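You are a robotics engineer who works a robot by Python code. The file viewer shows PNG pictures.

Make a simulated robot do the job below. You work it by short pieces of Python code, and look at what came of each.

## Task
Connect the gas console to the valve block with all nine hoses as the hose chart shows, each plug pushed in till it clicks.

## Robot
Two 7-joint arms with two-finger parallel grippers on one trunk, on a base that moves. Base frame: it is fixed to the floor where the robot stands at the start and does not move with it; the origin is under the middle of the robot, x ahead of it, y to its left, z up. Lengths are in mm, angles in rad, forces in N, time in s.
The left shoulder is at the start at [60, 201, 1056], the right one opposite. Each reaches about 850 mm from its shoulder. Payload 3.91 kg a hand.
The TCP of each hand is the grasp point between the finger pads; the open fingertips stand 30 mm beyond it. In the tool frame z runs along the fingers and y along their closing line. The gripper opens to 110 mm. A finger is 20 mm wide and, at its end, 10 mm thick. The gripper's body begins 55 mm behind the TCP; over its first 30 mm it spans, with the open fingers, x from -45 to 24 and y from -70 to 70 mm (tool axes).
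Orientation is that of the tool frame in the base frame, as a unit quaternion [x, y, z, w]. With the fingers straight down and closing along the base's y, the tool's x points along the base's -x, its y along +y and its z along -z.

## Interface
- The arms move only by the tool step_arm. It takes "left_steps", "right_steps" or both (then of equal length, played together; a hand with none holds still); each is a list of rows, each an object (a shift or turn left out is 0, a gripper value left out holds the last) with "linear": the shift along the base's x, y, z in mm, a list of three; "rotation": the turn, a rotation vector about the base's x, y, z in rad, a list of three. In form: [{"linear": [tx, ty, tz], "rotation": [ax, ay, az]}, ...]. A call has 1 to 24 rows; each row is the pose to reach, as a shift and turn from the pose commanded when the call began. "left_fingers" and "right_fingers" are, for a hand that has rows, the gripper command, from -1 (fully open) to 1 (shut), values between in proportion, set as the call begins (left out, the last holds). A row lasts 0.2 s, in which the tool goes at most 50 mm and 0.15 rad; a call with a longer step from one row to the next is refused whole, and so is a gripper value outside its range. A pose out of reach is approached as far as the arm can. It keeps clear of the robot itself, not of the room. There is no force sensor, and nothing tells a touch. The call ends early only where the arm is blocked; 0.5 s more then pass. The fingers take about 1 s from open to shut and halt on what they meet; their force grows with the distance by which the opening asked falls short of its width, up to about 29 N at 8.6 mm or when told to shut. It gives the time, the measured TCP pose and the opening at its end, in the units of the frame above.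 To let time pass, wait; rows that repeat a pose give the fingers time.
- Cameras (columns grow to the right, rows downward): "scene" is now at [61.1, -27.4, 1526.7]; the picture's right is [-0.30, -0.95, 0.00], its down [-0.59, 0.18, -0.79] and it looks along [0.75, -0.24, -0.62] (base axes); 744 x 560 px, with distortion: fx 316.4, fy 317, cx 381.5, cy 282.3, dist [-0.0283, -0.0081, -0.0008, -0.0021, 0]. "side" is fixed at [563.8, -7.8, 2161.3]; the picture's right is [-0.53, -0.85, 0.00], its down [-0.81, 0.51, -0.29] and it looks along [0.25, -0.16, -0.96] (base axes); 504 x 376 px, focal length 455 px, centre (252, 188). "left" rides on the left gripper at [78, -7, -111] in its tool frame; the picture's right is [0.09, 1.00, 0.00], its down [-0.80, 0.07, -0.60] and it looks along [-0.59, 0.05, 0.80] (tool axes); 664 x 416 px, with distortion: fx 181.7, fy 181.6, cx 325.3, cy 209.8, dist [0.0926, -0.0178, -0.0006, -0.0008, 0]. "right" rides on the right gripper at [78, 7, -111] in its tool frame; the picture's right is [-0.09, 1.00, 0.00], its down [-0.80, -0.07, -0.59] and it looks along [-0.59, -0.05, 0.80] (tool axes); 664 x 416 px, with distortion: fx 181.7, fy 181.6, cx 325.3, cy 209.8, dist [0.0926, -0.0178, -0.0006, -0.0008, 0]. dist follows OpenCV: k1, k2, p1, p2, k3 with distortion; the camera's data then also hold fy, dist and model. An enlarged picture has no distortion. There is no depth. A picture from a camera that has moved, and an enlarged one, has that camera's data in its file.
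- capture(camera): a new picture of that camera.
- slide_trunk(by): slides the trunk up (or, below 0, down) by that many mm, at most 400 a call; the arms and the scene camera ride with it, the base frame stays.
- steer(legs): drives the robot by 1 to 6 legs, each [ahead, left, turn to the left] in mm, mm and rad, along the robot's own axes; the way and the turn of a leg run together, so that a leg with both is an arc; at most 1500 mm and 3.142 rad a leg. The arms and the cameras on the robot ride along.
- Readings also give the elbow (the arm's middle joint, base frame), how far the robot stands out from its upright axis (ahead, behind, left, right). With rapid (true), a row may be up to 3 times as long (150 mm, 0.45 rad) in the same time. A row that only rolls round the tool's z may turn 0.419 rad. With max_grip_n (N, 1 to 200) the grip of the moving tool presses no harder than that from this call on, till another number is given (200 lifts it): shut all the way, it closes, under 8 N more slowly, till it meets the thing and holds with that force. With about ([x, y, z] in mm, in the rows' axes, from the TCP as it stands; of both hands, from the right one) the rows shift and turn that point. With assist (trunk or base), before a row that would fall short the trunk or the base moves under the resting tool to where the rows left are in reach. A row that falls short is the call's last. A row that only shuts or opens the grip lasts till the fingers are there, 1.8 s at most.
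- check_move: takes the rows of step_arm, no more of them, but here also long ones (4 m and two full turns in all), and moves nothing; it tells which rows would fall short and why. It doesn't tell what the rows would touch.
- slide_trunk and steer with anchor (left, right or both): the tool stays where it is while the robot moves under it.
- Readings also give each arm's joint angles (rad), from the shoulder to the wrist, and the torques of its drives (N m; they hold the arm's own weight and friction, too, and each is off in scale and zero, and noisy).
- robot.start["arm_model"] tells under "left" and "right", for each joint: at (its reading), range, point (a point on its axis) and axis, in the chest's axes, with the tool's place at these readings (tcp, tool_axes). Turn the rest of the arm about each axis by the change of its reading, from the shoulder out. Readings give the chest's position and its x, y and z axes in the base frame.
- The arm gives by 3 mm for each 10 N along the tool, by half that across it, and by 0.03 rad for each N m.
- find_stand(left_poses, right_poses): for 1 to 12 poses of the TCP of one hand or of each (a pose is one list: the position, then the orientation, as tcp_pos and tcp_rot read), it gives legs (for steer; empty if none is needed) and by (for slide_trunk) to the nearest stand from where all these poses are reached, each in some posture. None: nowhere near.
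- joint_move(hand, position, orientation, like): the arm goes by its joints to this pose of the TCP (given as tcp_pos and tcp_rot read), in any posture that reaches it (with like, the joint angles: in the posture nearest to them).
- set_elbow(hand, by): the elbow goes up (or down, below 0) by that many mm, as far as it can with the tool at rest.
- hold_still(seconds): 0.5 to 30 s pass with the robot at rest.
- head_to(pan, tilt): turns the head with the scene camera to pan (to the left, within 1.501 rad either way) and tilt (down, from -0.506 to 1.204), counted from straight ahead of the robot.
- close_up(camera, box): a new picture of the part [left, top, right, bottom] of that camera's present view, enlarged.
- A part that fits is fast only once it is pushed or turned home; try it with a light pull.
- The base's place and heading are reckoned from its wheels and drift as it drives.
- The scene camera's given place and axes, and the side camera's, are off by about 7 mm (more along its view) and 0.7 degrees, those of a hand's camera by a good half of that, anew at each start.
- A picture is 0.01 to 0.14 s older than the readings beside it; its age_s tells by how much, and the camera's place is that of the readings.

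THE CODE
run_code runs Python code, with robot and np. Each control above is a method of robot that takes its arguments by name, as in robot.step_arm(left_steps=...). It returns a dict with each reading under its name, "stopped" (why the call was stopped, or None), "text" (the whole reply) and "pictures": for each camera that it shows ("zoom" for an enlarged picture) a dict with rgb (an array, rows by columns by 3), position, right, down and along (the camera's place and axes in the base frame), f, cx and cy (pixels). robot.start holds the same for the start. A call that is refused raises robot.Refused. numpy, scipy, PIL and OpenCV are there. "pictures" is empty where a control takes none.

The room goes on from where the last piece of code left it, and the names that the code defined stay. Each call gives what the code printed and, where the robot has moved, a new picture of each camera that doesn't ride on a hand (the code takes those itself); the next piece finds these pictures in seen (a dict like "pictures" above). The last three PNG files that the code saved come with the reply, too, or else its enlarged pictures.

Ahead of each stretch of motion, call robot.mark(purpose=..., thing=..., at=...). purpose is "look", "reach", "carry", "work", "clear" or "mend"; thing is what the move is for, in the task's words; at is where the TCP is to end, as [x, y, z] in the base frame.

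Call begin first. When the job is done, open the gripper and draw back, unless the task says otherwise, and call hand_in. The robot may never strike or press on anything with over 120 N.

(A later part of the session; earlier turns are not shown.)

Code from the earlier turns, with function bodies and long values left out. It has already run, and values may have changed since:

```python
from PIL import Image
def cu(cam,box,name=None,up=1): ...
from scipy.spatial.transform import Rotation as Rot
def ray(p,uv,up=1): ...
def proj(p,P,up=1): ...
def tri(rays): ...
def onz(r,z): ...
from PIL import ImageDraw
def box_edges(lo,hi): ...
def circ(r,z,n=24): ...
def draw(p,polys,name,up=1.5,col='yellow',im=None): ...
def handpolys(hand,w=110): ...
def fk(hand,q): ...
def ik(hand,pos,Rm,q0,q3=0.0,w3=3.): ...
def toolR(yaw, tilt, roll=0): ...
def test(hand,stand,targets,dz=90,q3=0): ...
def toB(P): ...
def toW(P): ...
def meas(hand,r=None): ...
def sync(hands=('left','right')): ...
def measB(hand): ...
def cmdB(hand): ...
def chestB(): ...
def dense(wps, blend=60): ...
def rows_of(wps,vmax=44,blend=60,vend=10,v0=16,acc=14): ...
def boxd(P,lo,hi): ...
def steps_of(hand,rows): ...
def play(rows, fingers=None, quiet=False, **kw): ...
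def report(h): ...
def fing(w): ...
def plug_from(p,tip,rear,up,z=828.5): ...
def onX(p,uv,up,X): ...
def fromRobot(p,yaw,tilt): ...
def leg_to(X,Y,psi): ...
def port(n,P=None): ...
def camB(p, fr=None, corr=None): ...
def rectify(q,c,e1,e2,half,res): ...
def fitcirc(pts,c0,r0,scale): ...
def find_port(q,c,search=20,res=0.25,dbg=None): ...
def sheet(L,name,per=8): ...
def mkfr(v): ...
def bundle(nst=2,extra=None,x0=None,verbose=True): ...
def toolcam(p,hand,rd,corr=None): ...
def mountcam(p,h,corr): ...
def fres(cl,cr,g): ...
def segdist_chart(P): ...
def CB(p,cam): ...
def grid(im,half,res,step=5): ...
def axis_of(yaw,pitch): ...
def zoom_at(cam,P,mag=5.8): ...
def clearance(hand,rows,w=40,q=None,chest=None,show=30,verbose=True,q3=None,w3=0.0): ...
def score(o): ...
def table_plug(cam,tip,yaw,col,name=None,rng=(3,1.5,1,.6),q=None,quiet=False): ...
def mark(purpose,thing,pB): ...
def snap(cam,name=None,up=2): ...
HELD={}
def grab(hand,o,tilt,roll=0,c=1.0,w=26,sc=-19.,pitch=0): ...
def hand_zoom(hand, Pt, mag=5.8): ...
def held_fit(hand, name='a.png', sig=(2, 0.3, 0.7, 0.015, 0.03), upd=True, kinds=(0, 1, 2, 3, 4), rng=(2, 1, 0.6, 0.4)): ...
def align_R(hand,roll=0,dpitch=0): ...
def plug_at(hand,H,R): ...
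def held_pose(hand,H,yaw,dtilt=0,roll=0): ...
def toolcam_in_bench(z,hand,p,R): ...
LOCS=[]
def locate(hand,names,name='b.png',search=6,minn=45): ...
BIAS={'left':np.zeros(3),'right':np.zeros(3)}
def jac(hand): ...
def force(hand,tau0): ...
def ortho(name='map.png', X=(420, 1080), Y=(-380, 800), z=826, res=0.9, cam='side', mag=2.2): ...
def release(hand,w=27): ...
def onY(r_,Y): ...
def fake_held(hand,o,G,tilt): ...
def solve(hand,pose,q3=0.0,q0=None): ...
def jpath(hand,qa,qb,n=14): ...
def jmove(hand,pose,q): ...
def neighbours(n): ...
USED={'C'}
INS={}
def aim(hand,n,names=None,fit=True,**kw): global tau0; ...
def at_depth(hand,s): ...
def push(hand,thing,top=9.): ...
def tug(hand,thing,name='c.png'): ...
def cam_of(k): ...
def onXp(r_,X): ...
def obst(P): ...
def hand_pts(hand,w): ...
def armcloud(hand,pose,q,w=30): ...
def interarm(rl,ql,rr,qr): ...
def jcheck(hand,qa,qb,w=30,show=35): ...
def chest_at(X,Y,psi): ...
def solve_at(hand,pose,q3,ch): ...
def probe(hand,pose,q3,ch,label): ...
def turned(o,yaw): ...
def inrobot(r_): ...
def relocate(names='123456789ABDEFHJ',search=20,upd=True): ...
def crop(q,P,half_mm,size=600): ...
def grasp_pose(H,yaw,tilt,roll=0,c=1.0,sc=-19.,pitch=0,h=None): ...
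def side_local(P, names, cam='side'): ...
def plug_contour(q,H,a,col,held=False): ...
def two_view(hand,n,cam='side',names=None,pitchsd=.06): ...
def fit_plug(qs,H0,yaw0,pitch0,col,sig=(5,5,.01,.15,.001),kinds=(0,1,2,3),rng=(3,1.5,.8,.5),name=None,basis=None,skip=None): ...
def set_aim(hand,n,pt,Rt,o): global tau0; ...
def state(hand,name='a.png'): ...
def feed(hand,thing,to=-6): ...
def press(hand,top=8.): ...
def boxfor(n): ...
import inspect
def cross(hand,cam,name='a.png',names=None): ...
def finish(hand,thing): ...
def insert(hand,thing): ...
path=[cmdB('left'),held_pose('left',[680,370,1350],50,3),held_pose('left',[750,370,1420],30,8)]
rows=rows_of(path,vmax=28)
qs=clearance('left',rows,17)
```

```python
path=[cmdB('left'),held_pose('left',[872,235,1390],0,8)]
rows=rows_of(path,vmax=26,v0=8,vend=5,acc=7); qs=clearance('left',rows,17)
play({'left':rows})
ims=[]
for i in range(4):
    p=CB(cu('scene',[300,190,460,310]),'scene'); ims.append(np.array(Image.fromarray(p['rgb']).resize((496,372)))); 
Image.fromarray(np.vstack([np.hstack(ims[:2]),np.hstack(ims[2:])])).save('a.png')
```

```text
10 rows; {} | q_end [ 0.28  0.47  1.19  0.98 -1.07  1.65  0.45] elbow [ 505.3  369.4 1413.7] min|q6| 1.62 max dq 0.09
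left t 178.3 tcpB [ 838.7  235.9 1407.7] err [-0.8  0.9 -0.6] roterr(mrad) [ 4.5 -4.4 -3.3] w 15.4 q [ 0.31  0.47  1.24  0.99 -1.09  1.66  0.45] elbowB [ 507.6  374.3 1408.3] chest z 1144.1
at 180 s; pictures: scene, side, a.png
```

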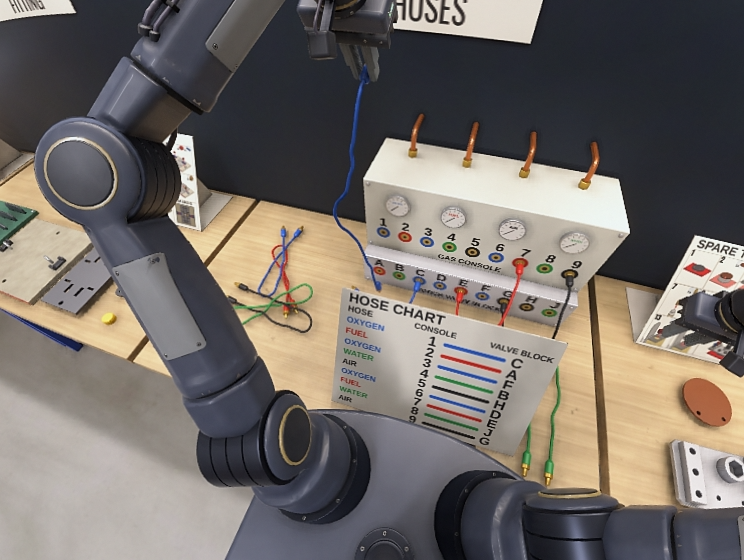

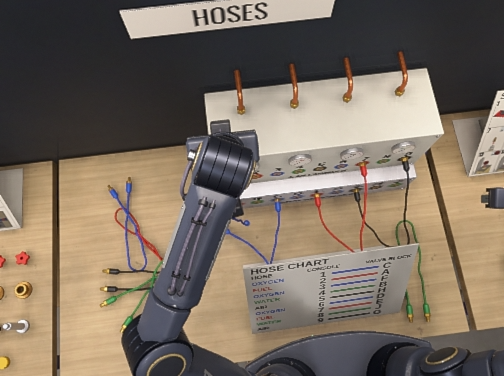

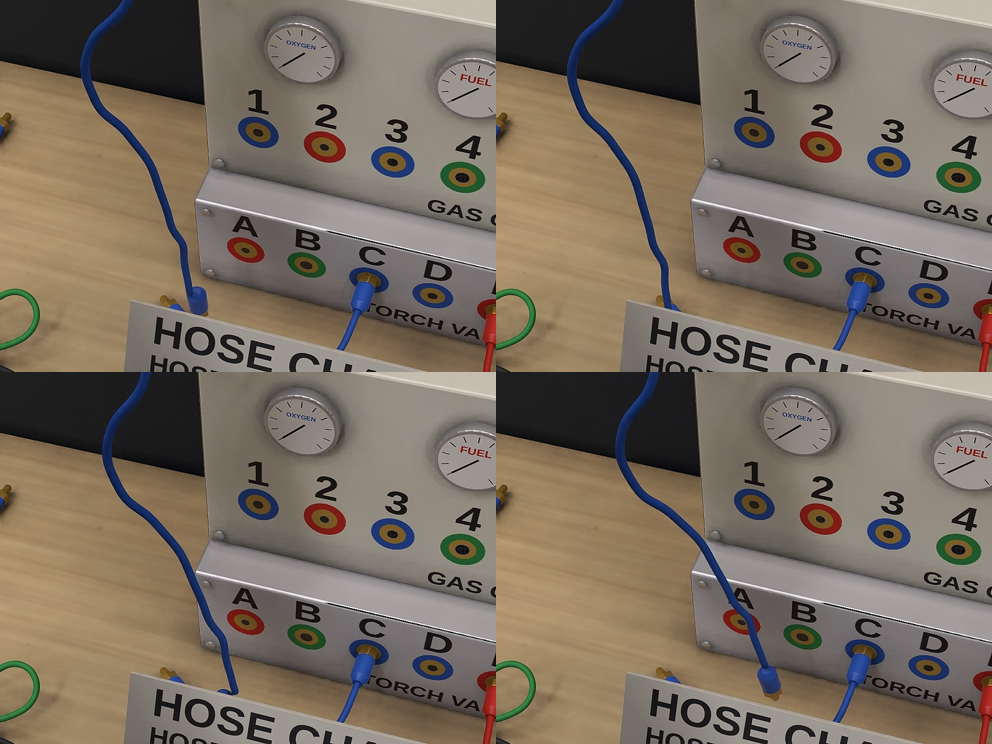

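```python
r=robot.hold_still(seconds=4)
a=CB(cu('scene',[330,250,420,318],'a.png'),'scene'); b=CB(cu('side',[205,190,290,253],'b.png'),'side')
```

```text
at 188 s; pictures: scene, side, a.png, b.png
```

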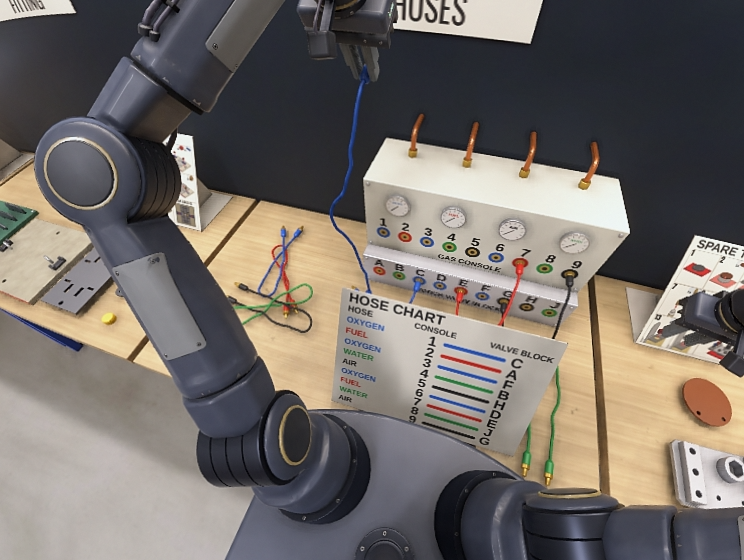

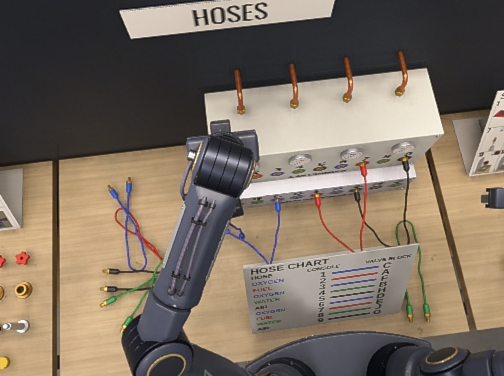

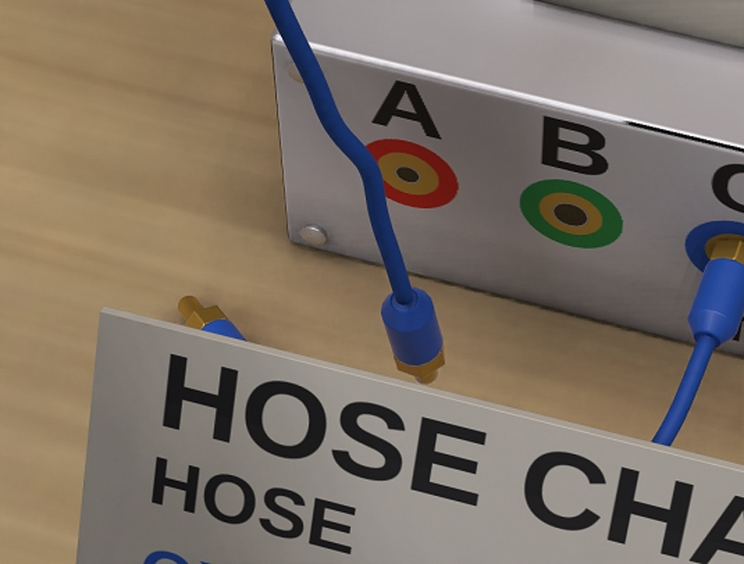

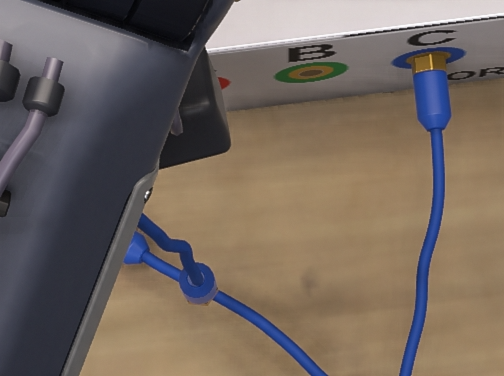

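```python
print(onz(ray(b,(198,280)),935), onz(ray(a,(405,300)),945))
ims=[];P=[]
for i in range(6):
    p=CB(cu('side',[205,190,290,253]),'side'); ims.append(p['rgb'])
Image.fromarray(np.vstack([np.hstack(ims[:3]),np.hstack(ims[3:])])).save('a.png')
for uv in ((200,280),(280,200),(240,240)): print(uv,onz(ray(p,uv),935))
```

```text
[754.3 234.2 935. ] [766.2 195.3 945. ]
(200, 280) [754.2 233.3 935. ]
(280, 200) [786.6 192.3 935. ]
(240, 240) [770.4 212.9 935. ]
at 192 s; pictures: a.png
```

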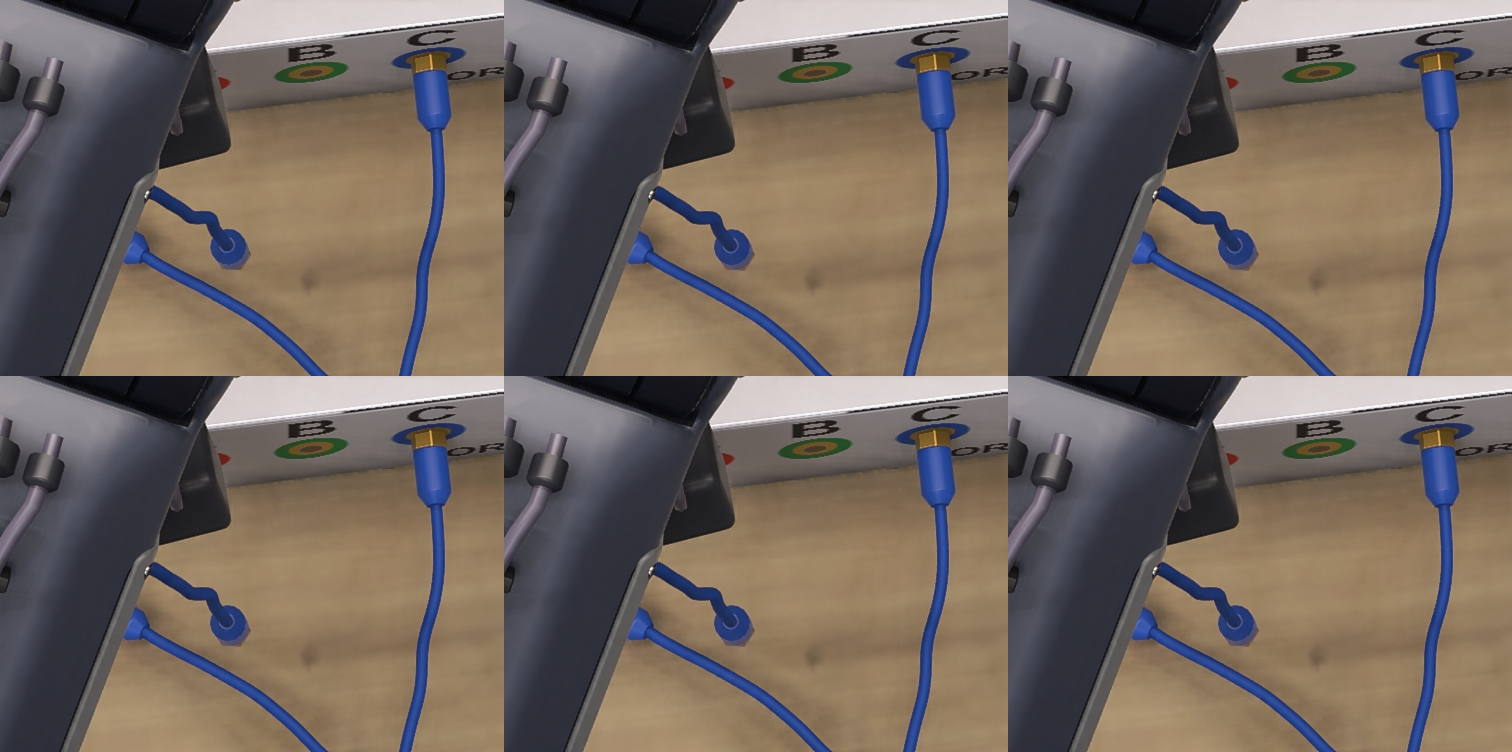

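```python
Ra=align_R('left',-3)
pre=plug_at('left',port('3')-[24,0,0]-np.array([-1.5,.5,1.]),Ra)
path=[cmdB('left'),held_pose('left',[893,216,1320],0,6),held_pose('left',[893,212,1275],0,4),held_pose('left',[868,110,1170],0,0,-2),plug_at('left',[860,103,1050],Ra),pre]
rows=rows_of(path,vmax=32,vend=6,v0=10,acc=9,blend=40); qs=clearance('left',rows,17)
clearance('left',[(pre[0]+[16,0,0],pre[1])],16,q=qs[-1])
play({'left':rows})
held_fit('left','c.png',sig=(2,.3,1.0,.015,.08))
aim('left','3',fit=False)
```

```text
17 rows; {'body-console': (21, 16), 'body-gauge': (16, 15)} | q_end [ 0.32  0.98  0.94  1.6  -1.34  1.13  1.06] elbow [ 624.9  372.6 1292.4] min|q6| 1.13 max dq 0.08
1 rows; {'fing-console': (15, 0), 'body-console': (5, 0), 'body-gauge': (11, 0), 'wrist-console': (20, 0), 'wrist-gauge': (23, 0)} | q_end [ 0.3   1.    0.94  1.54 -1.34  1.14  1.02] elbow [ 631.   367.5 1286. ] min|q6| 1.14 max dq 0.00
left t 196.1 tcpB [ 851.4  111.2 1020.3] err [0.2 0.2 0.6] roterr(mrad) [ 5.4 -1.5 -0.2] w 15.5 q [ 0.32  0.97  0.95  1.61 -1.35  1.14  1.07] elbowB [ 623.6  373.6 1294.4] chest z 1144.4
held: dH [-0.3  0.5 -1.1] dtip [-0.4  0.5 -2.4] yaw -0.0 pitch -5.1 [{0: (13, 0.06), 1: (1, 0.11), 2: (13, -0.01), 3: (9, -0.0), 4: (2, -0.01)}]
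locate [('1', 143, 0.2), ('2', 133, 0.2), ('3', 93, 0.8), ('4', 144, 0.1), ('5', 144, 0.0), ('6', 144, 0.1), ('A', 144, 0.1), ('B', 144, 0.4), ('C', 97, 0.1), ('D', 144, 0.1), ('E', 115, 0.1), ('F', 144, 0.2)] true-cmd [-2.  -0.5  1.8  4.6 -0.8 -0.7] sd [0.1 0.1 0.1 0.6 0.9 0.6]
tip-port [-11.5  -0.9  -5. ] axis [0.975, -0.014, -0.221]
at 196 s; pictures: scene, side, c.png, b.png
```

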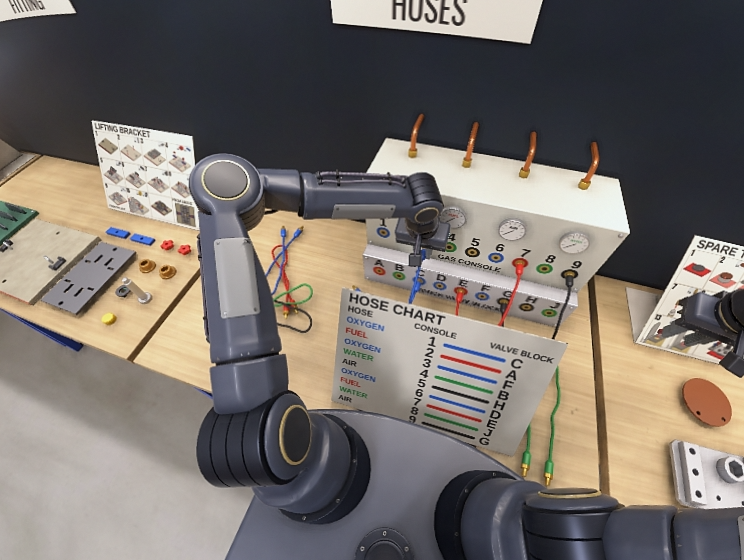

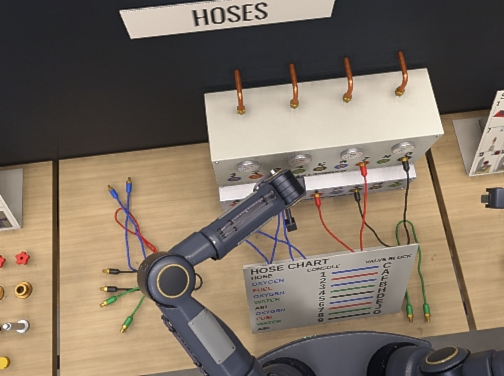

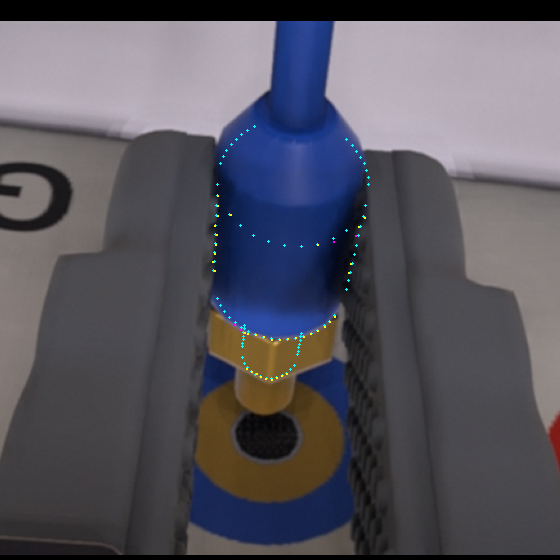

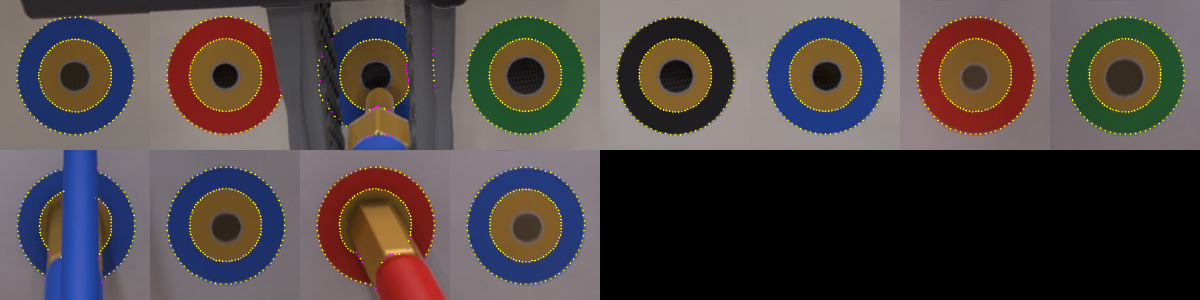

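```python
h=HELD['left']; Rn=toolR(0,24)
h['H0']=Rn.T@(Rn@h['H0']+[0.1,0,1.6]); h['a0']=Rn.T@axis_of(np.radians(0.1),np.radians(7.8)); h['H']=h['H0'].copy(); h['a']=h['a0'].copy()
held_fit('left','c.png',sig=(2,.3,.7,.015,.05))
aim('left','3',fit=False)
ortho('map.png',X=(620,950),Y=(-150,330),res=0.5,mag=4)
snap('left','a.png',1.5)
```

```text
held: dH [-0.6  0.   0.5] dtip [-0.7  0.   0.7] yaw 0.1 pitch 8.5 [{0: (7, -0.01), 1: (4, -0.26), 2: (19, -0.04), 3: (13, -0.01), 4: (9, 0.03)}]
locate [('1', 144, 0.1), ('2', 133, 0.1), ('3', 90, 0.7), ('4', 144, 0.1), ('5', 144, 0.0), ('6', 144, 0.1), ('A', 144, 0.1), ('B', 144, 0.4), ('C', 96, 0.1), ('D', 144, 0.1), ('E', 115, 0.2), ('F', 144, 0.2)] true-cmd [-2.  -0.5  1.8  4.5 -0.7 -0.8] sd [0.1 0.1 0.1 0.6 0.9 0.6]
tip-port [-11.   -1.    1.6] axis [1.0, -0.001, 0.013]
at 196 s; pictures: b.png, map.png, a.png
```

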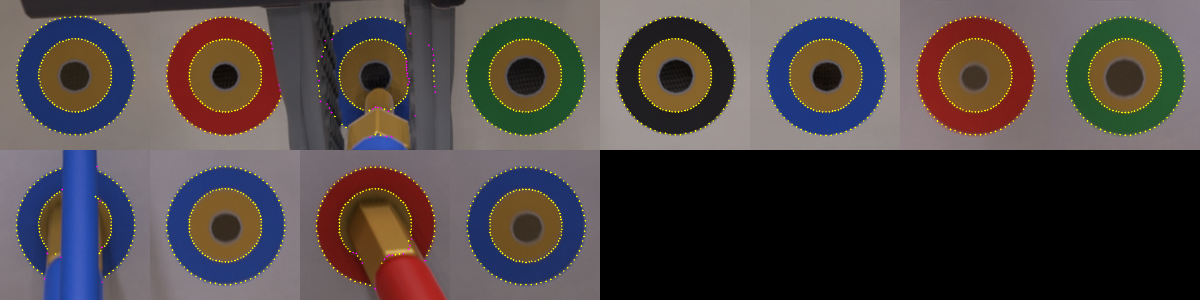

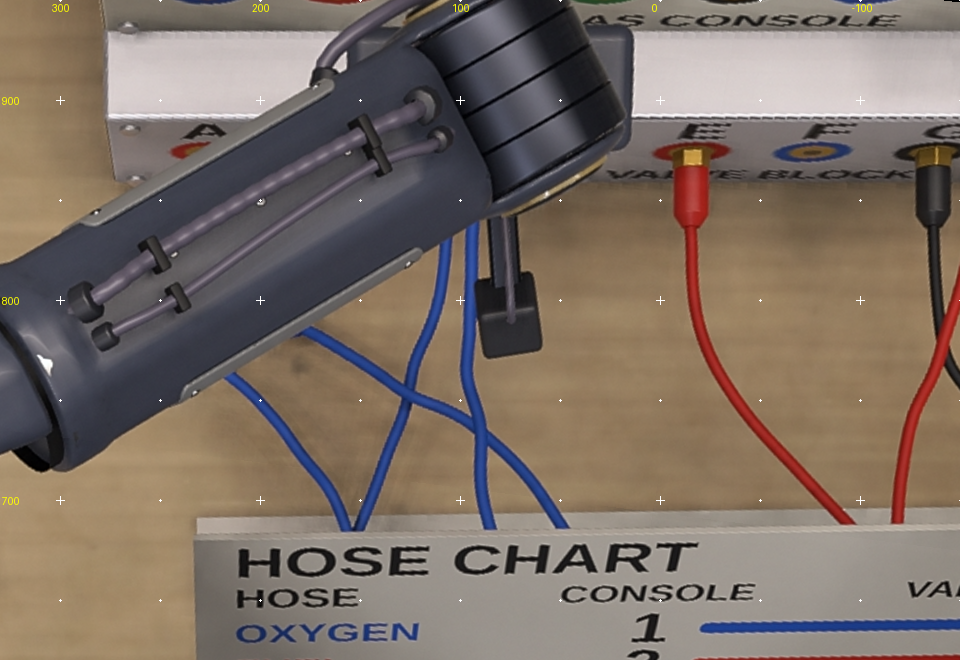

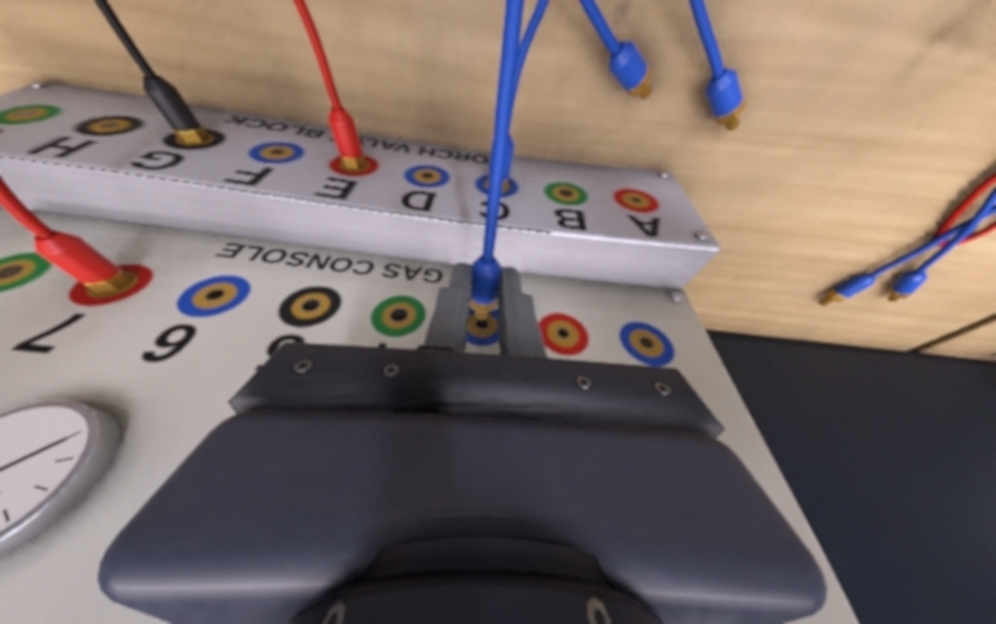

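```python
qa=cross('left','scene','a.png'); qb=cross('left','right','b.png')
```

```text
scene local shift px [[1.0, -0.2], [1.0, -0.4], [1.1, -0.4]]
scene [{0: (2, 0.47), 1: (0, -0.57), 2: (11, 0.05), 3: (4, -0.27), 4: (1, 0.21)}]
right local shift px []
right [{}]
at 196 s; pictures: a.png, b.png
```

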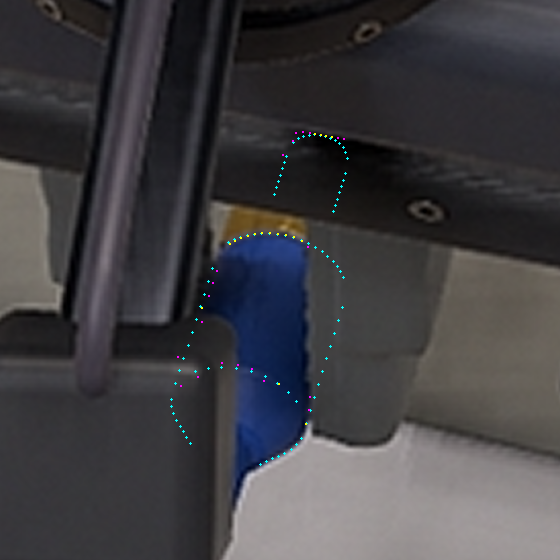

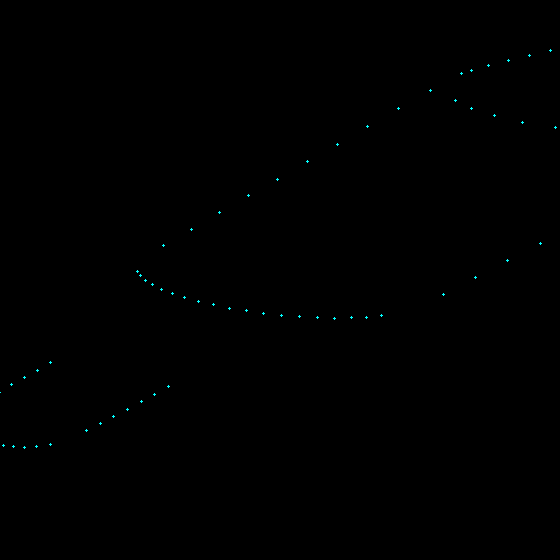

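```python
c=cmdB('right'); tgt=(c[0]+[0,0,0],toolR(15,15,0))
rows=rows_of([c,tgt]); clearance('right',rows,30)
mark('look','blue plug at port 3',tgt[0]); play({'right':rows})
snap('right','a.png',1.5)
qb=cross('left','right','b.png')
```

```text
6 rows; {} | q_end [ 1.32  0.42  1.1   1.7  -0.67  0.99 -0.32] elbow [ 393.7 -408.4 1389.1] min|q6| 0.92 max dq 0.14
right t 198.6 tcpB [ 739.3 -400.  1089.1] err [-0.7  0.  -0.9] roterr(mrad) [0.5 2.4 0.1] w 29.7 q [ 1.32  0.41  1.1   1.7  -0.66  0.99 -0.32] elbowB [ 392.4 -405.3 1392.7] chest z 1144.1
right local shift px [[8.0, 6.9], [6.5, 6.6], [5.3, 6.5], [4.1, 6.5]]
right [{0: (0, 0.87), 1: (0, 1.0), 3: (1, -0.86), 4: (0, 0.86)}]
at 199 s; pictures: scene, side, a.png, b.png
```

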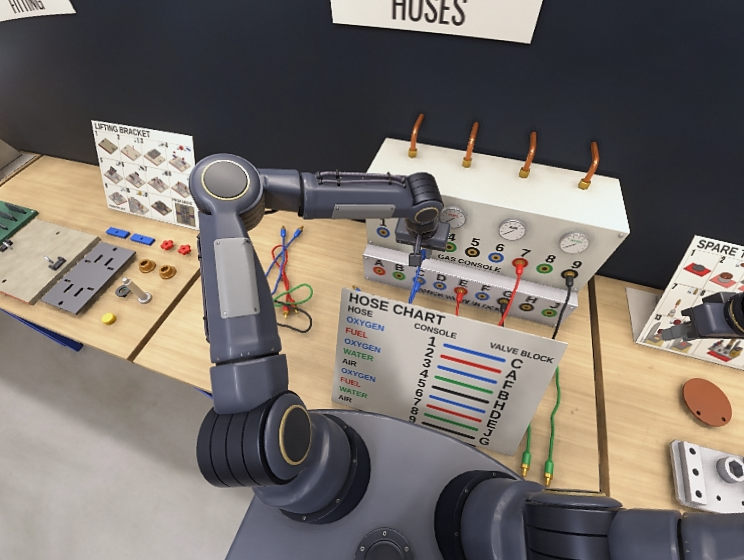

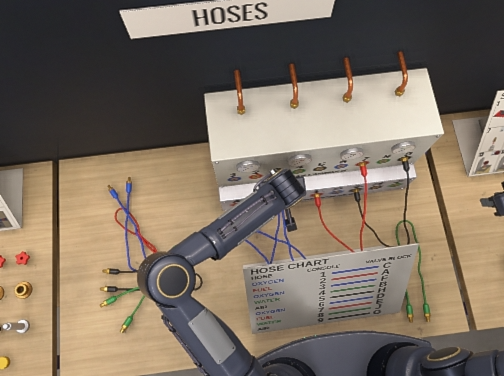

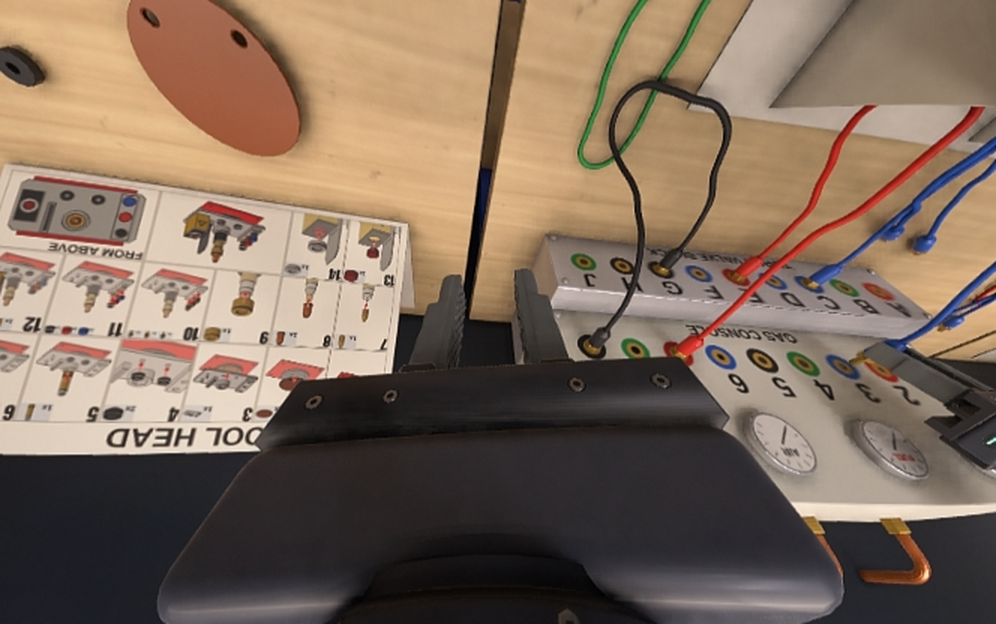

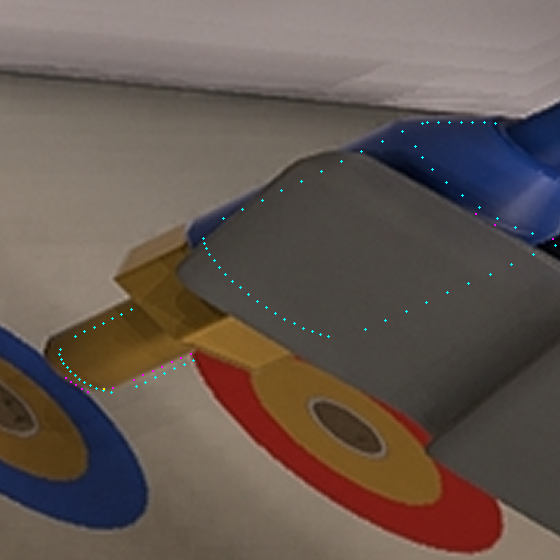

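```python
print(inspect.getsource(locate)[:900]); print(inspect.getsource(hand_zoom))
def stereo(hand,n,other='right',onames='1234568ABDFHJ',name='a.png',pitchsd=.04,k1=(0,1,2,3,4)):
    P=port(n); h=HELD[hand]; pt,Rt=locate(hand,neighbours(n),name=None)
    z,qt=hand_zoom(hand,h['H']-8*h['a']); qh=toolcam_in_bench(z,hand,pt,Rt)
    po,Ro=locate(other,[x for x in onames if x not in USED],name='b.png',search=12)
    z2,_=hand_zoom(other,Ro.T@(P-[15,0,0]-po)); q2=toolcam_in_bench(z2,other,po,Ro)
    d=find_port(q2,P,search=4)
    if d and d['n']>100:
        e=d['uv']-proj(q2,P)[0]; print('own ring shift px',e,d['n']); q2['cx']+=e[0]; q2['cy']+=e[1]
    H0=pt+Rt@h['H']; a0=Rt@h['a']; y0,p0=np.arctan2(a0[1],a0[0]),np.arcsin(a0[2])
    o=fit_plug([qh,q2],H0,y0,p0,h['col'],sig=(3,1,3,.02,pitchsd),kinds=[k1,(0,3)],rng=(2,1.3,.8,.5),name=name)
    print('before',H0+14*a0-P,'stereo: tip',o['H']+14*o['a']-P,'yaw %.1f pitch %.1f'%(o['yaw'],o['pitch']),o['info'])
    return pt,Rt,o
pt,Rt,o=stereo('left','3')
```

```text
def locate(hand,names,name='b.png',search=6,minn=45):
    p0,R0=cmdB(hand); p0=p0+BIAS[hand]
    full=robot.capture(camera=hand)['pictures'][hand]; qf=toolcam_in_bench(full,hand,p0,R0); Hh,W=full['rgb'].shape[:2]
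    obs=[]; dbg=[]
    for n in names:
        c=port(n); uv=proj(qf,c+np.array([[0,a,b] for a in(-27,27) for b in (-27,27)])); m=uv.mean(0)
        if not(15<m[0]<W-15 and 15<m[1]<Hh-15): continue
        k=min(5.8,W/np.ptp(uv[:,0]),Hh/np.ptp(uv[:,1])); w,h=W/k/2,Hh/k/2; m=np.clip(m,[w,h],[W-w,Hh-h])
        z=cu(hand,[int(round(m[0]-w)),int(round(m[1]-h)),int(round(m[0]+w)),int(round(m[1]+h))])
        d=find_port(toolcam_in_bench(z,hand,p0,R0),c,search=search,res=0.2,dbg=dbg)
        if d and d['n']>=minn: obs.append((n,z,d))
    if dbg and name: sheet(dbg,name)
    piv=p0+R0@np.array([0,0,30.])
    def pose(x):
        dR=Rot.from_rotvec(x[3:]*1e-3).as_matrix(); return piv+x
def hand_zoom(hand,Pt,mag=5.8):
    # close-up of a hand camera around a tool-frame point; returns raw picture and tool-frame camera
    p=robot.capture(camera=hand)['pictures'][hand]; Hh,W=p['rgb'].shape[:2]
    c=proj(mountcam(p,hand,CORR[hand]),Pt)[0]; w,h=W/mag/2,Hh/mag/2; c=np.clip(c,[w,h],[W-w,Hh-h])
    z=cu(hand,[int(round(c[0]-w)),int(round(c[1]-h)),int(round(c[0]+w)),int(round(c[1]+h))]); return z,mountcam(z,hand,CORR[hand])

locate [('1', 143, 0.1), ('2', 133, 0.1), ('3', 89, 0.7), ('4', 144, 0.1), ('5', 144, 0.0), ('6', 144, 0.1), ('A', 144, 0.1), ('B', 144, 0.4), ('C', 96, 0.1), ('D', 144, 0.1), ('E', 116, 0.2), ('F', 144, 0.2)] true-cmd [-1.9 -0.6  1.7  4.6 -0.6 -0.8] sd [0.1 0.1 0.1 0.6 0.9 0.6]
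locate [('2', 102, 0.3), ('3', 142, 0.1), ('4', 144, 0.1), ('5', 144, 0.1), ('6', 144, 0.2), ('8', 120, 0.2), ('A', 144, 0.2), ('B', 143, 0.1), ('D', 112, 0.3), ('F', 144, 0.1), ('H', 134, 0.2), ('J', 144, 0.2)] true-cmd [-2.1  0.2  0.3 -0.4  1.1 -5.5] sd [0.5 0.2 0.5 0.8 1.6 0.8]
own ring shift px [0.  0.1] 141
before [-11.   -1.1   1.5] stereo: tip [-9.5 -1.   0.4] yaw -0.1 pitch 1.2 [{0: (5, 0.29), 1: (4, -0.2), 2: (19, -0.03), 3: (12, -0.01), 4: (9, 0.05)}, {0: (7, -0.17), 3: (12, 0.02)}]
at 199 s; pictures: b.png, a.png
```

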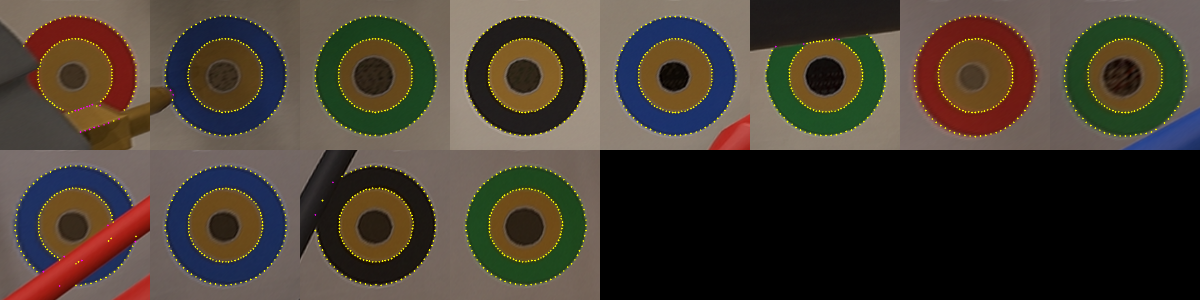

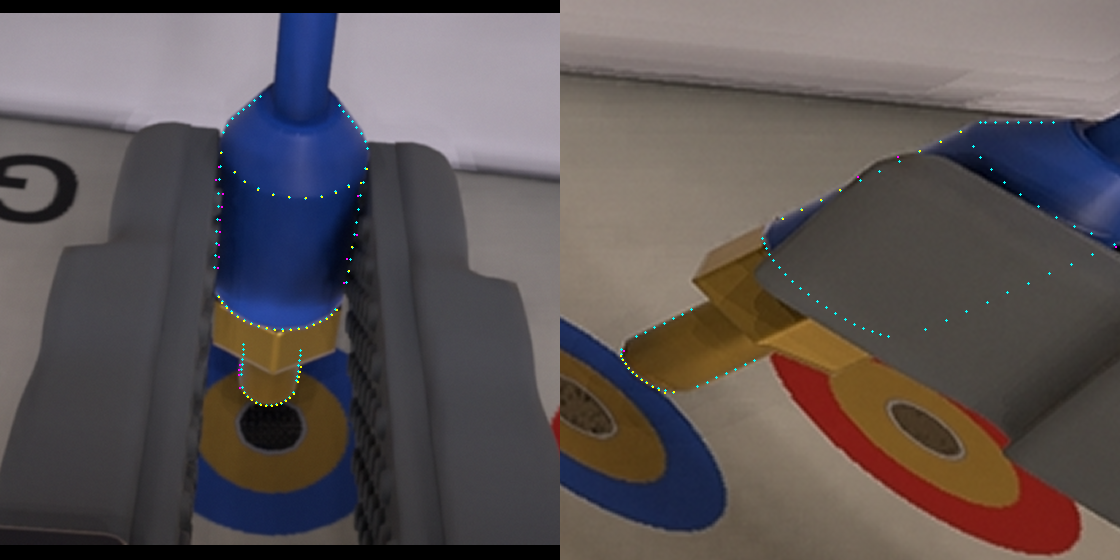

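```python
set_aim('left','3',pt,Rt,o)
def lean(hand,s,al,back):
    # aligned pose at depth s, leaned back by al degrees about the point 'back' mm behind the hex front
    p,R=at_depth(hand,s); piv=port(INS[hand]['n'])+[s-back,0,0]-BIAS[hand]; dR=Rot.from_euler('y',-al,degrees=True).as_matrix()
    return piv+dR@(p-piv),dR@R
rows=[lean('left',s,1.2,-14) for s in (-21,-17,-14,-11,-8.5)]+[lean('left',-7.5,4.2,20),lean('left',-6.5,7.5,20)]
clearance('left',rows,15.5); clearance('left',[lean('left',0,7.5,20)],15.5)
mark('work','push blue plug into port 3',lean('left',0,7.5,20)[0])
play({'left':rows},quiet=True)
h=HELD['left']; Hold,aold=h['H'].copy(),h['a'].copy()
pc,Rc=cmdB('left'); h['H']=Rc.T@(port('3')+[-7.5,0,0]-pc-BIAS['left']); h['a']=Rc.T@axis_of(0,np.radians(1.0))
state('left')
qb=stereo('left','3',name='c.png',k1=(1,2,4))
```

```text
7 rows; {'fing-console': (14, 6), 'body-console': (6, 4), 'body-gauge': (12, 4), 'wrist-console': (22, 4), 'wrist-gauge': (24, 4)} | q_end [ 0.33  0.97  0.93  1.64 -1.46  1.05  1.14] elbow [ 623.5  374.2 1293.8] min|q6| 1.05 max dq 0.07
1 rows; {'fing-console': (7, 0), 'body-console': (8, 0), 'body-gauge': (13, 0), 'wrist-console': (28, 0), 'wrist-gauge': (29, 0)} | q_end [ 0.32  0.98  0.92  1.61 -1.46  1.06  1.12] elbow [ 625.9  372.4 1291.3] min|q6| 1.06 max dq 0.00
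locate [('1', 144, 0.3), ('2', 144, 0.1), ('4', 144, 0.1), ('5', 144, 0.1), ('6', 144, 0.1), ('A', 144, 0.2), ('B', 142, 0.3), ('C', 97, 0.3), ('D', 142, 0.3), ('E', 113, 0.7), ('F', 136, 0.4)] true-cmd [-3.6  0.  -1.2  1.9 13.8 -8.9] sd [0.1 0.1 0.1 0.5 0.9 0.7]
H-port [-7.3  0.3 -3.1] slip [ 1.8 -0.2  0.1] pitch -2.8 depth -11.73 [{2: (18, -0.02), 4: (2, 0.04)}] F [3.4 2.1 5.8] lag 1.3
Traceback (most recent call last):
  File "code113", line 13, in <module>
    qb=stereo('left','3',name='c.png',k1=(1,2,4))
  File "code112", line 3, in stereo
    P=port(n); h=HELD[hand]; pt,Rt=locate(hand,neighbours(n),name=None)
                                   ~~~~~~^^^^^^^^^^^^^^^^^^^^^^^^^^^^^^
  File "code31", line 14, in locate
    d=find_port(toolcam_in_bench(z,hand,p0,R0),c,search=search,res=0.2,dbg=dbg)
  File "code17", line 59, in find_port
    m=int(23/res); x0,y0=int(cc[0]),int(cc[1]); dbg.append(cv2.resize(d[y0-m:y0+m,x0-m:x0+m],(150,150)))
                                                           ~~~~~~~~~~^^^^^^^^^^^^^^^^^^^^^^^^^^^^^^^^^^
cv2.error: OpenCV(4.12.0) /io/opencv/modules/imgproc/src/resize.cpp:4208: error: (-215:Assertion failed) !ssize.empty() in function 'resize'
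at 200 s; pictures: scene, side, a.png
```

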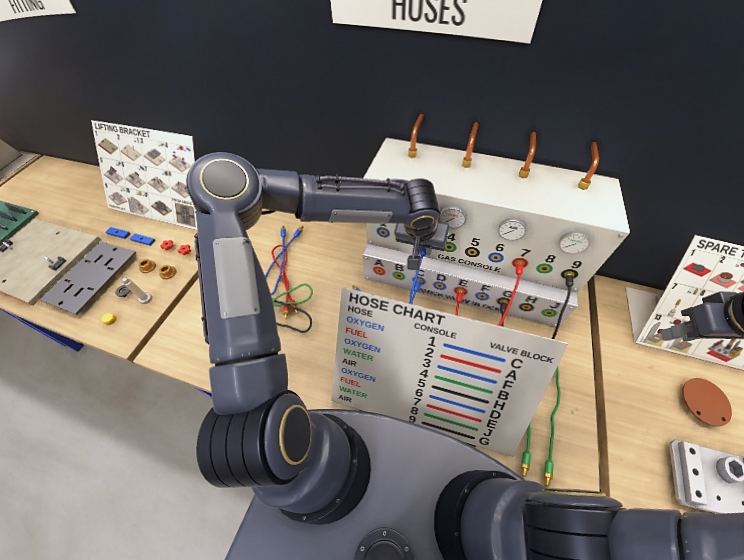

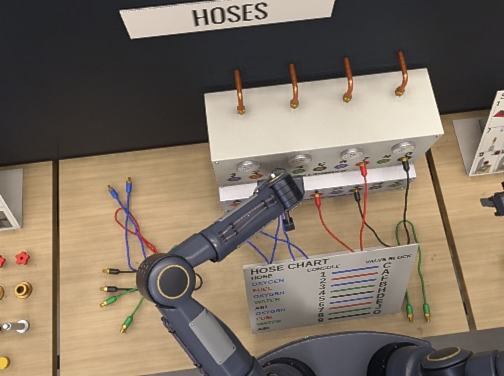

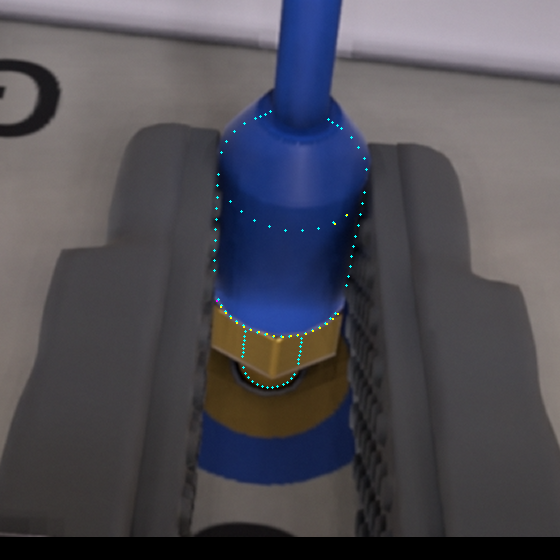

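```python
def side_look(n,name='a.png',other='right',half=30):
    P=port(n); po,Ro=locate(other,[x for x in '1234568ABDFHJ' if x not in USED and x!=str(n)],name=None,search=12)
    z2,_=hand_zoom(other,Ro.T@(P-[15,0,0]-po)); q2=toolcam_in_bench(z2,other,po,Ro)
    c=proj(q2,P-[15,0,0])[0]; sc=q2['f']/((P-q2['position'])@q2['along']); m=half*sc*1.3; up=700/(2*m)
    im=Image.fromarray(q2['rgb']).transform((700,700),Image.EXTENT,(c[0]-m,c[1]-m,c[0]+m,c[1]+m),Image.BICUBIC); d=ImageDraw.Draw(im)
    for s in range(0,-41,-2):
        p=(proj(q2,P+[s,0,0])[0]-c+m)*up; k=2 if s%10==0 else 1; d.ellipse([p[0]-k,p[1]-k,p[0]+k,p[1]+k],fill='cyan')
    im.save(name); return q2
q2=side_look('3')
```

```text
locate [('4', 144, 0.1), ('5', 144, 0.0), ('6', 144, 0.2), ('8', 121, 0.2), ('A', 144, 0.2), ('B', 143, 0.1), ('D', 109, 0.2), ('F', 144, 0.1), ('H', 132, 0.2), ('J', 144, 0.2)] true-cmd [-2.1 -0.   0.3  0.   1.1 -5.7] sd [0.5 0.2 0.6 0.9 1.7 0.9]
at 200 s; pictures: a.png
```

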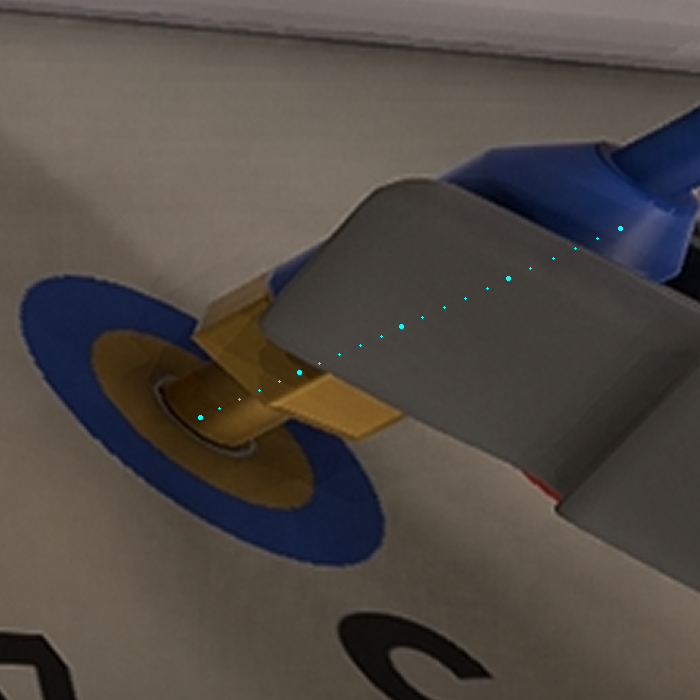

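```python
c=cmdB('left')
mark('mend','blue plug in port 3',c[0])
play({'left':[c,c]},fingers={'left':1},max_grip_n=6)
play({'left':[c]},fingers={'left':1},max_grip_n=200)
state('left','c.png'); q2=side_look('3')
```

```text
left t 201.4 tcpB [ 865.2  111.5 1017.8] err [-0.  -0.4 -1.2] roterr(mrad) [-1.7  3.2 -6.3] w 15.6 q [ 0.32  0.96  0.92  1.65 -1.45  1.04  1.13] elbowB [ 622.5  375.6 1297.1] chest z 1143.3
left t 202.0 tcpB [ 865.1  111.5 1018.1] err [-0.1 -0.4 -0.9] roterr(mrad) [ 2.6  0.2 -3.3] w 15.2 q [ 0.32  0.96  0.92  1.65 -1.45  1.04  1.13] elbowB [ 621.2  376.1 1296.6] chest z 1143.2
locate [('1', 144, 0.2), ('2', 144, 0.1), ('4', 144, 0.1), ('5', 144, 0.1), ('6', 144, 0.1), ('A', 144, 0.1), ('B', 144, 0.3), ('C', 95, 0.2), ('D', 144, 0.2), ('E', 112, 0.4), ('F', 144, 0.2)] true-cmd [-2.7  0.1  0.4  2.2  2.6 -7.6] sd [0.1 0.1 0.1 0.5 0.9 0.6]
H-port [-5.   0.3 -1.3] slip [ 3.2 -0.3  0.1] pitch 0.6 depth -6.93 [{2: (19, -0.01), 4: (8, 0.01)}] F [2.7 1.5 3.4] lag 0.6
locate [('4', 144, 0.2), ('5', 144, 0.0), ('6', 144, 0.2), ('8', 120, 0.1), ('A', 144, 0.2), ('B', 143, 0.1), ('D', 111, 0.2), ('F', 144, 0.1), ('H', 134, 0.2), ('J', 144, 0.2)] true-cmd [-2.2  0.   0.3 -0.1  0.9 -5.6] sd [0.5 0.2 0.6 0.8 1.7 0.9]
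at 202 s; pictures: scene, side, c.png, a.png
```

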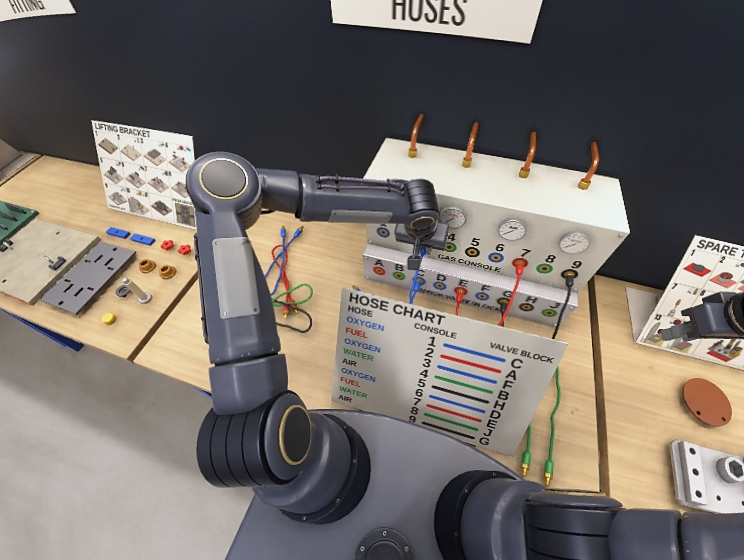

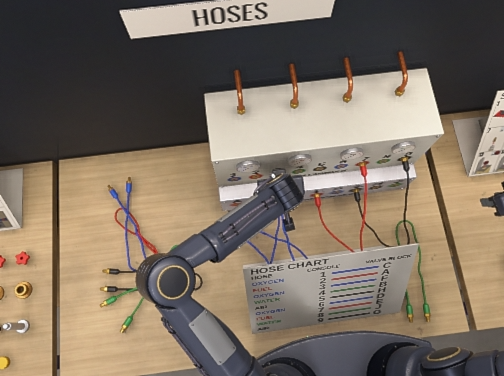

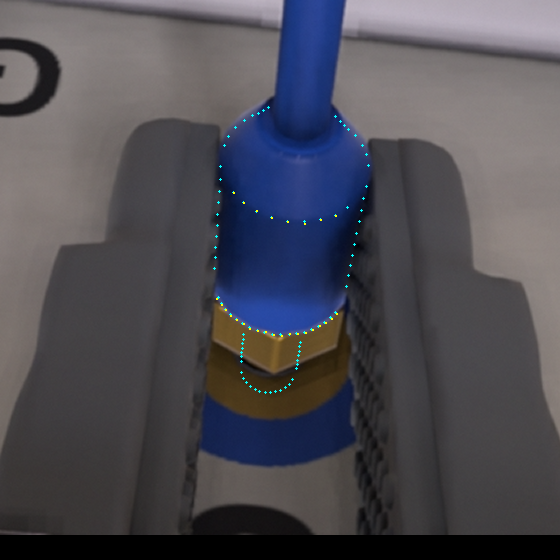

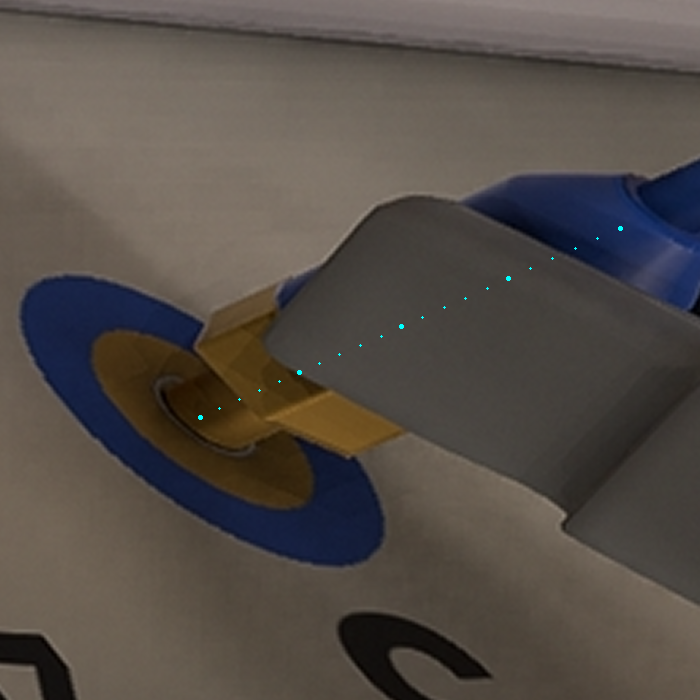

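```python
pt,Rt=LOCS[-2][3] if LOCS[-2][0]=='left' else locate('left',neighbours('3'),name=None,search=12)
set_aim('left','3',pt,Rt,{'H':port('3')+[-6.9,0,0],'a':axis_of(0,0)})
INS['left']['tip']=INS['left']['tip']+[0,0,0.5]
print(at_depth('left',-6.9)[0]-cmdB('left')[0]); clearance('left',[at_depth('left',0)],15.5)
mark('work','push blue plug into port 3',at_depth('left',0)[0])
finish('left','blue plug in port 3')
```

```text
[ 0.   0.  -0.5]
1 rows; {'fing-console': (7, 0), 'body-console': (7, 0), 'body-gauge': (13, 0), 'wrist-console': (28, 0), 'wrist-gauge': (29, 0)} | q_end [ 0.31  0.97  0.91  1.61 -1.45  1.05  1.12] elbow [ 625.8  371.2 1293.3] min|q6| 1.05 max dq 0.00
locate [('1', 144, 0.2), ('2', 144, 0.3), ('4', 144, 0.2), ('5', 144, 0.1), ('6', 135, 0.1)] true-cmd [-9.9 -0.2  0.6  3.9 -0.  -7.2] sd [0.1 0.1 0.1 0.8 6.  1. ]
H-port [ 0.7  0.1 -0.2] slip [-0.1  0.4  0. ] pitch 1.2 depth 0.43 [{2: (19, -0.02), 4: (9, 0.01)}] F [16.9 -0.1 -1.5] lag 7.3
err [2.8 0.  0.9]
locate [('1', 144, 0.2), ('2', 144, 0.1), ('4', 144, 0.1), ('5', 144, 0.1), ('6', 144, 0.1), ('A', 144, 0.1), ('B', 144, 0.2), ('C', 99, 0.2), ('D', 144, 0.2), ('E', 109, 0.1), ('F', 144, 0.3)] true-cmd [ 1.6 -0.2  0.7  2.3 -3.7 -5.1] sd [0.1 0.1 0.1 0.5 0.9 0.6]
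H-port [ 0.4  0.1 -0. ] slip [-0.4  0.4  0. ] pitch 0.4 depth 0.37 [{2: (19, 0.02), 4: (8, 0.01)}] F [-9.1 -0.8 -3.1] lag -4.1
HOLDS
at 204 s; pictures: scene, side, b.png, c.png
```

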